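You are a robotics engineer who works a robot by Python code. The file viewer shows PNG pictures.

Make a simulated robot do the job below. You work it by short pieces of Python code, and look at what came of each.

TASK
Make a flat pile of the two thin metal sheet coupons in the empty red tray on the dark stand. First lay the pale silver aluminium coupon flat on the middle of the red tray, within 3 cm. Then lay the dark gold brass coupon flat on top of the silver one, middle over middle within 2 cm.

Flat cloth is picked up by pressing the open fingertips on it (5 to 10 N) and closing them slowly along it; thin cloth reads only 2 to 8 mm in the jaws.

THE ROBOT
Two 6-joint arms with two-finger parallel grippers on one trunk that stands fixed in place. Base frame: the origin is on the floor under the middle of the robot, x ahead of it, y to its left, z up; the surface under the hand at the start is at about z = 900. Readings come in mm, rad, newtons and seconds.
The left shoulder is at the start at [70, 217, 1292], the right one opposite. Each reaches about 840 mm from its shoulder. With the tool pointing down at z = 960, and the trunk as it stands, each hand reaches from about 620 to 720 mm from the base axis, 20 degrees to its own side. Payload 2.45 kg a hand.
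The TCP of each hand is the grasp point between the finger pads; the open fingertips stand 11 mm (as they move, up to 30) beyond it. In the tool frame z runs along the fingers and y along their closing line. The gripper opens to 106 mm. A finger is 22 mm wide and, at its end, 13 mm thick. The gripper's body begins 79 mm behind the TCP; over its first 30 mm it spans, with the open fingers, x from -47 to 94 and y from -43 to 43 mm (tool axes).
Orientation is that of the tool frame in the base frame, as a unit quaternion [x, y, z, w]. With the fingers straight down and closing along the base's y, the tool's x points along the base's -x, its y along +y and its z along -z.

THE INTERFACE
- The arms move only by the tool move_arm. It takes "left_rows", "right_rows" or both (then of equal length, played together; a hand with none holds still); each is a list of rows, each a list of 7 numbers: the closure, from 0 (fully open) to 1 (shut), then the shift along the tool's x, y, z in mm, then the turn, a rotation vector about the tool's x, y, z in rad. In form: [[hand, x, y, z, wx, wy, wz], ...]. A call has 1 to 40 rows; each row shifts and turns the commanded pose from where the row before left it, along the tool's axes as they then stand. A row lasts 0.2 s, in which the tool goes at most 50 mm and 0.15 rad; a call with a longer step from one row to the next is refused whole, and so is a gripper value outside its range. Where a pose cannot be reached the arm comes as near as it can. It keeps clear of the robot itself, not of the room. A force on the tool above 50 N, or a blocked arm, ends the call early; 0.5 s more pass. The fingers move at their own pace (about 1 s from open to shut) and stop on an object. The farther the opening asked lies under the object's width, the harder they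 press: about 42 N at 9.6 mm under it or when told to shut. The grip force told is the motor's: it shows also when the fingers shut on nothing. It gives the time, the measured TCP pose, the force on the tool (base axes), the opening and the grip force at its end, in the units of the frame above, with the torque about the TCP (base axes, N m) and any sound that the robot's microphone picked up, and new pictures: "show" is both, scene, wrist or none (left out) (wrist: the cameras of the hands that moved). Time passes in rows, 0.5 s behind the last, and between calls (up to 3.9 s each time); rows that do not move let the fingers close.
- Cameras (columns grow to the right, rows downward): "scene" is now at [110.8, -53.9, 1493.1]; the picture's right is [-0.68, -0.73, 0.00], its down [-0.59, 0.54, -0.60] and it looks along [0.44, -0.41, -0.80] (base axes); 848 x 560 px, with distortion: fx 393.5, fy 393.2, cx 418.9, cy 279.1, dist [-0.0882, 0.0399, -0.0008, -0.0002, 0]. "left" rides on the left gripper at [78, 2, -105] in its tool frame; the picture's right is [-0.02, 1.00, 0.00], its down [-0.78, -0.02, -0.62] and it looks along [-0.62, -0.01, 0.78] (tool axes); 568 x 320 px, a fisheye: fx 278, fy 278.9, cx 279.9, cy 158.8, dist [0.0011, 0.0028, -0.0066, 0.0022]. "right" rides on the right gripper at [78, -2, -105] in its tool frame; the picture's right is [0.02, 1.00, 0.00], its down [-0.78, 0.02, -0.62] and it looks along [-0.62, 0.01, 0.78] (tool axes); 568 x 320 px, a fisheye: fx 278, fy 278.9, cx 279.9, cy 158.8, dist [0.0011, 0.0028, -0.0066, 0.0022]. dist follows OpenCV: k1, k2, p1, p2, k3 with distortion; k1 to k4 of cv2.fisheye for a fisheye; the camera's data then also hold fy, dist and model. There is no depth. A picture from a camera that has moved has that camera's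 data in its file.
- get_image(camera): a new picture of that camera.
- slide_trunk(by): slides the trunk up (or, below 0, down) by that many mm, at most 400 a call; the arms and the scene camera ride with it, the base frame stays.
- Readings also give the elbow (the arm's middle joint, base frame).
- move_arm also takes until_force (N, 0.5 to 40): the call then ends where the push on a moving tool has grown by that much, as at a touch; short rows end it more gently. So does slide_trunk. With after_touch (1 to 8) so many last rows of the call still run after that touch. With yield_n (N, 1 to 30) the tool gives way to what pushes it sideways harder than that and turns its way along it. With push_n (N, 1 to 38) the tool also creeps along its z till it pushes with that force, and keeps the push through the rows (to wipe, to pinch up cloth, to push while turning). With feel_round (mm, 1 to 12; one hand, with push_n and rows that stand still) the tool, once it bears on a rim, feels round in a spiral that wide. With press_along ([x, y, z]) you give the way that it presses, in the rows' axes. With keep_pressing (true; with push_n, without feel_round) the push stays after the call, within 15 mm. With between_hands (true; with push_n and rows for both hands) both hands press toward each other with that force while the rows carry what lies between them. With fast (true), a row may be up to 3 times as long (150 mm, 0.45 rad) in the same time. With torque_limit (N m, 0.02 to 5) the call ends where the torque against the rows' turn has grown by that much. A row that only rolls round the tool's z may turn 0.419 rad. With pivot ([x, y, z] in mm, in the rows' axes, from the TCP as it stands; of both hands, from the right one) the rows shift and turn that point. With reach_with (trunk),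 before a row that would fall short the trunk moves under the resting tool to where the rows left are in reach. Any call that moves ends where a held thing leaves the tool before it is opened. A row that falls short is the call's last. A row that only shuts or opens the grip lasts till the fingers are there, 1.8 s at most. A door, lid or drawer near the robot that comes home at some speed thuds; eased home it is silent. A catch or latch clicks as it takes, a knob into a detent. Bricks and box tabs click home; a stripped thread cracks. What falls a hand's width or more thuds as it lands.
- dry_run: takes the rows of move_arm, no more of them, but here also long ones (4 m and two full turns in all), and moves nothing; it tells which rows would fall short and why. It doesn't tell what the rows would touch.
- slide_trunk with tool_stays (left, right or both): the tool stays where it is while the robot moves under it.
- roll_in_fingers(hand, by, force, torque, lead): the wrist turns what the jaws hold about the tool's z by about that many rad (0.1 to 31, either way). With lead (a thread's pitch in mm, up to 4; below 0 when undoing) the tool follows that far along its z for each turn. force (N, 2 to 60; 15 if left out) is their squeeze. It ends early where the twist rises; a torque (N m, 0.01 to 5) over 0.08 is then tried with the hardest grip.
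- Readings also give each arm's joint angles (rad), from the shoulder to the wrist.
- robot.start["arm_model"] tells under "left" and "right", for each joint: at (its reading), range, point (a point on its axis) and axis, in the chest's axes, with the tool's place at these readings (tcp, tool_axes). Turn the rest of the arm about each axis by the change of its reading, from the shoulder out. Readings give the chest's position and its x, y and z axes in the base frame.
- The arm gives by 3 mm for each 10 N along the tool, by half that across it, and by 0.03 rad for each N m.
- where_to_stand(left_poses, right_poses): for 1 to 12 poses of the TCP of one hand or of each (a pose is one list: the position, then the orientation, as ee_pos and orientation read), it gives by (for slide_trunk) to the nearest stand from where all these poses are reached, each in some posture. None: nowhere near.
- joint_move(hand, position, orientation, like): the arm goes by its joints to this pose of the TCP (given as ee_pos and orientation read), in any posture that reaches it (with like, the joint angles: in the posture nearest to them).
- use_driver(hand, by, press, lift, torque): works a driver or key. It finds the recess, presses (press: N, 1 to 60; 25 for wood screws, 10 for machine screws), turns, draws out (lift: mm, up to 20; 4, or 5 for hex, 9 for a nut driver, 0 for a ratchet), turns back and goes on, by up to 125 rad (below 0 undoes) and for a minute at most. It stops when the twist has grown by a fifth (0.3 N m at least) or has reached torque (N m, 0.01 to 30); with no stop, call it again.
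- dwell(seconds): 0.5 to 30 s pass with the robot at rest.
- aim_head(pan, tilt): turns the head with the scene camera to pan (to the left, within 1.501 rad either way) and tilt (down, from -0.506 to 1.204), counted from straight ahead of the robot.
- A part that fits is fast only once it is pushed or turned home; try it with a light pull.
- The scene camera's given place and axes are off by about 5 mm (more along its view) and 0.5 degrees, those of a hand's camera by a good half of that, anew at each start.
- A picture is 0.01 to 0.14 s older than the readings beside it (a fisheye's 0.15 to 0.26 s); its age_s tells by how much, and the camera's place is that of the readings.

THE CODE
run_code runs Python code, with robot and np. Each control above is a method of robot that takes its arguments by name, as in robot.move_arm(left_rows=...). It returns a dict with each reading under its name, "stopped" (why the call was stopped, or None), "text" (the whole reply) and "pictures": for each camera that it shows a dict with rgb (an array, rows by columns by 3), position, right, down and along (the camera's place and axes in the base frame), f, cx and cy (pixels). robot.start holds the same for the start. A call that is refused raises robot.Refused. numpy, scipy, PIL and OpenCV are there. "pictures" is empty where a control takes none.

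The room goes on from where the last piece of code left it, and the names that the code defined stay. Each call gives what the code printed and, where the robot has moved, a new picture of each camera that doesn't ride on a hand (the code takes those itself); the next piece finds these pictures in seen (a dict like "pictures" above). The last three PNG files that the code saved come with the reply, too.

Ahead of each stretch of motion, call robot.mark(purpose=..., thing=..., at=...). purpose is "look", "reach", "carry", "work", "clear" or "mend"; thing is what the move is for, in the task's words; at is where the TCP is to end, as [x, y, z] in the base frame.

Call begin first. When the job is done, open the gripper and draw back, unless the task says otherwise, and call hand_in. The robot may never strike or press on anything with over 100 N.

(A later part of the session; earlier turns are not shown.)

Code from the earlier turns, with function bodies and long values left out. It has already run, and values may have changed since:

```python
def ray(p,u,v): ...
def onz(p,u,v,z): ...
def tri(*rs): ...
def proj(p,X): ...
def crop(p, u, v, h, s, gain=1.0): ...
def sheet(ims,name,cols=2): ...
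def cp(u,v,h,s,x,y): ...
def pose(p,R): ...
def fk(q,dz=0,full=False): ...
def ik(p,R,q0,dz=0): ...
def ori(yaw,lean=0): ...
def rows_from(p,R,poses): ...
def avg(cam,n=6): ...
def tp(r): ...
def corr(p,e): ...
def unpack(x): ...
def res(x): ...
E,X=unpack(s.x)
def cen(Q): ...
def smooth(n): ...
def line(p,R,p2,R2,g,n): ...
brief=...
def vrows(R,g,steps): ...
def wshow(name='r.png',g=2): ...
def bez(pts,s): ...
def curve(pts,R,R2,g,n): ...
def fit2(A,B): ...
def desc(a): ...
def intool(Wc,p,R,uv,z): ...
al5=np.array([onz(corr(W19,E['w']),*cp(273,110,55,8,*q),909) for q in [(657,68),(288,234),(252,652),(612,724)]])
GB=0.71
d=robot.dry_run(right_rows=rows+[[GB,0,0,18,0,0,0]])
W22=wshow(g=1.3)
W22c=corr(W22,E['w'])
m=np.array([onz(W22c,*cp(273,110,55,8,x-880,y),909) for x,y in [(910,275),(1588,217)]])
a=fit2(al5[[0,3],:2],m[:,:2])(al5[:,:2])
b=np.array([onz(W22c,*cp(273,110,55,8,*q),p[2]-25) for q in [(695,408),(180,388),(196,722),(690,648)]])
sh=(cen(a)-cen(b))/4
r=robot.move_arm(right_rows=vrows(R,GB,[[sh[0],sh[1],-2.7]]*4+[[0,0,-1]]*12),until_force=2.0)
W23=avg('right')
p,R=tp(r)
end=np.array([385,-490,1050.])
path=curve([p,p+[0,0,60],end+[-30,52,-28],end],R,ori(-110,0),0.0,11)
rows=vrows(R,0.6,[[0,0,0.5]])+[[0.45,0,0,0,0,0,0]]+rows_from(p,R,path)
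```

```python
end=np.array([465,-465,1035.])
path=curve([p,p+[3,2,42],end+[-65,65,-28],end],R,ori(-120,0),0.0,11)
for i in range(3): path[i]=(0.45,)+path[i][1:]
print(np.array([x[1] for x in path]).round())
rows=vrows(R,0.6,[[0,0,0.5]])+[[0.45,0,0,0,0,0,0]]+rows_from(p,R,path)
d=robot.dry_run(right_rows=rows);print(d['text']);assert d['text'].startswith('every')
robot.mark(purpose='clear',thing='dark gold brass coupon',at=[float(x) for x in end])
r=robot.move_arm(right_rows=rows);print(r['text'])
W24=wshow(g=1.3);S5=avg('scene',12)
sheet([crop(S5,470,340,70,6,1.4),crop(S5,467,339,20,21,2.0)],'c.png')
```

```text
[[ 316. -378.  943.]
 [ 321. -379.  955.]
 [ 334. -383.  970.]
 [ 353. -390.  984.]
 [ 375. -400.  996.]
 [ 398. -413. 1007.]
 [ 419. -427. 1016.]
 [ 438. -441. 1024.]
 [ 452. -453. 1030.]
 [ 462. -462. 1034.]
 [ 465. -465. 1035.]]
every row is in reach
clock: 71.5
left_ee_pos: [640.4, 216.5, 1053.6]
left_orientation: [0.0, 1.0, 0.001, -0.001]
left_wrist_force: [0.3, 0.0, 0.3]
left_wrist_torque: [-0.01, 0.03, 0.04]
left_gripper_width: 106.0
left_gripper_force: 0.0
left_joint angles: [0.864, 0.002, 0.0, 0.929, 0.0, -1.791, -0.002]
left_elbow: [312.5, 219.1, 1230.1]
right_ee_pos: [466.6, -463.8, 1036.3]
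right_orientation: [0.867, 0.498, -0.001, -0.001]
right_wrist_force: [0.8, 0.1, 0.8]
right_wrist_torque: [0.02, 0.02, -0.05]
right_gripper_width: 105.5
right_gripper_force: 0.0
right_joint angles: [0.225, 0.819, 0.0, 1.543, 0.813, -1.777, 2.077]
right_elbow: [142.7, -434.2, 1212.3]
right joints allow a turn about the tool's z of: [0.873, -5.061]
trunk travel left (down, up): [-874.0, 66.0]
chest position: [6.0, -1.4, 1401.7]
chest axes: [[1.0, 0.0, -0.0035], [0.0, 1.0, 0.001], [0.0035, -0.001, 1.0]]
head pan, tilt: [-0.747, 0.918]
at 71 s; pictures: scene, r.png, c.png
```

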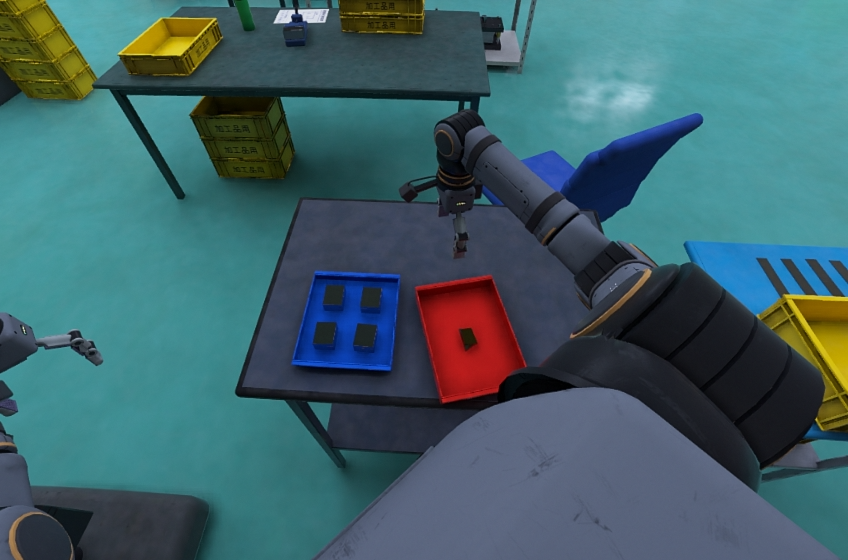

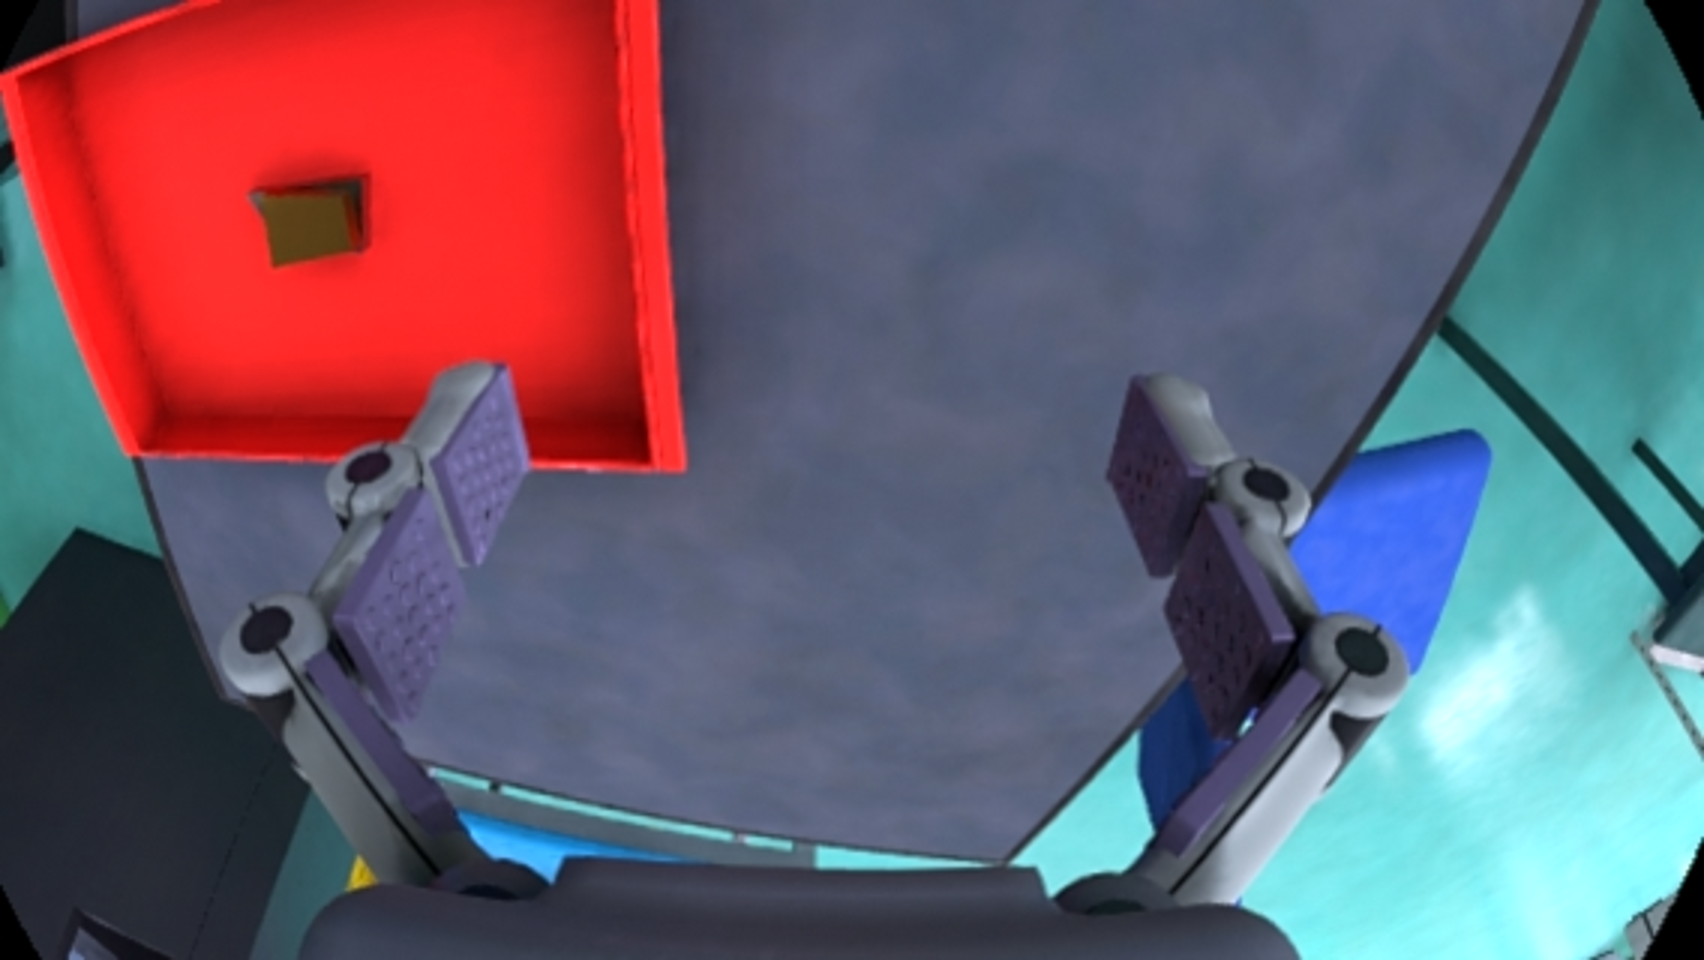

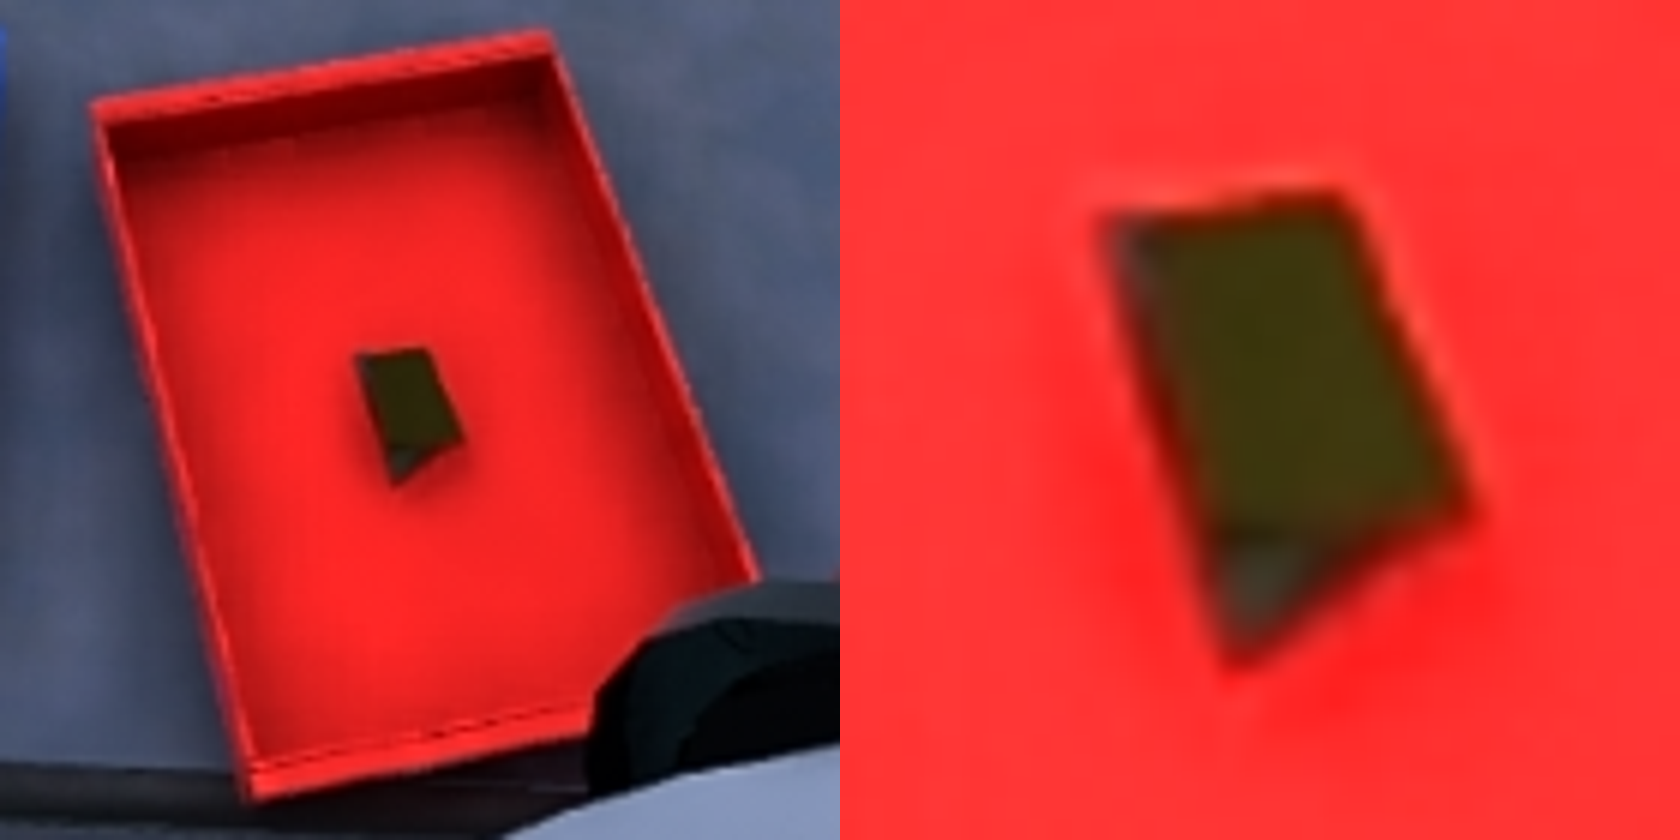

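```python
Wc=corr(W24,E['w'])
bf=np.array([onz(Wc,x/3-.5,y/3-.5,914) for x,y in [(343,196),(262,196),(273,267),(349,250)]]);desc(bf)
m=np.array([onz(Wc,x/3-.5,y/3-.5,909) for x,y in [(247,194),(361,180)]])
af=fit2(al5[[0,3],:2],m[:,:2])(al5[:,:2])
print(cen(af),np.linalg.norm(cen(af)-cen(X['tr'])),np.linalg.norm(cen(af)-cen(bf)))
crop(W24,103,73,30,14,1.8).save('c.png')
```

```text
[[340.8, -379.2], [314.3, -359.2], [298.2, -379.7], [329.1, -394.0]] [ 319.83 -377.58] [33.19 26.05 34.06 18.8 ] [ 142.85 -128.08  -24.86   51.85]
[ 321.72 -376.74] 3.176085194677951 2.063200261071024
at 71 s; pictures: c.png
```

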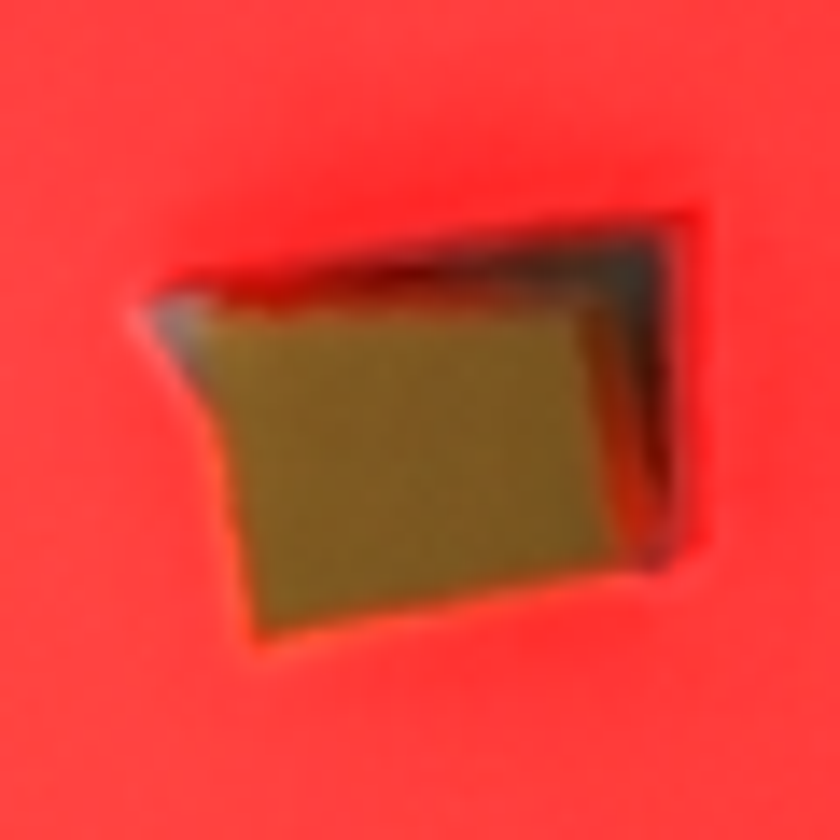

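Request:
hand_in()

```text
Handed in.
```

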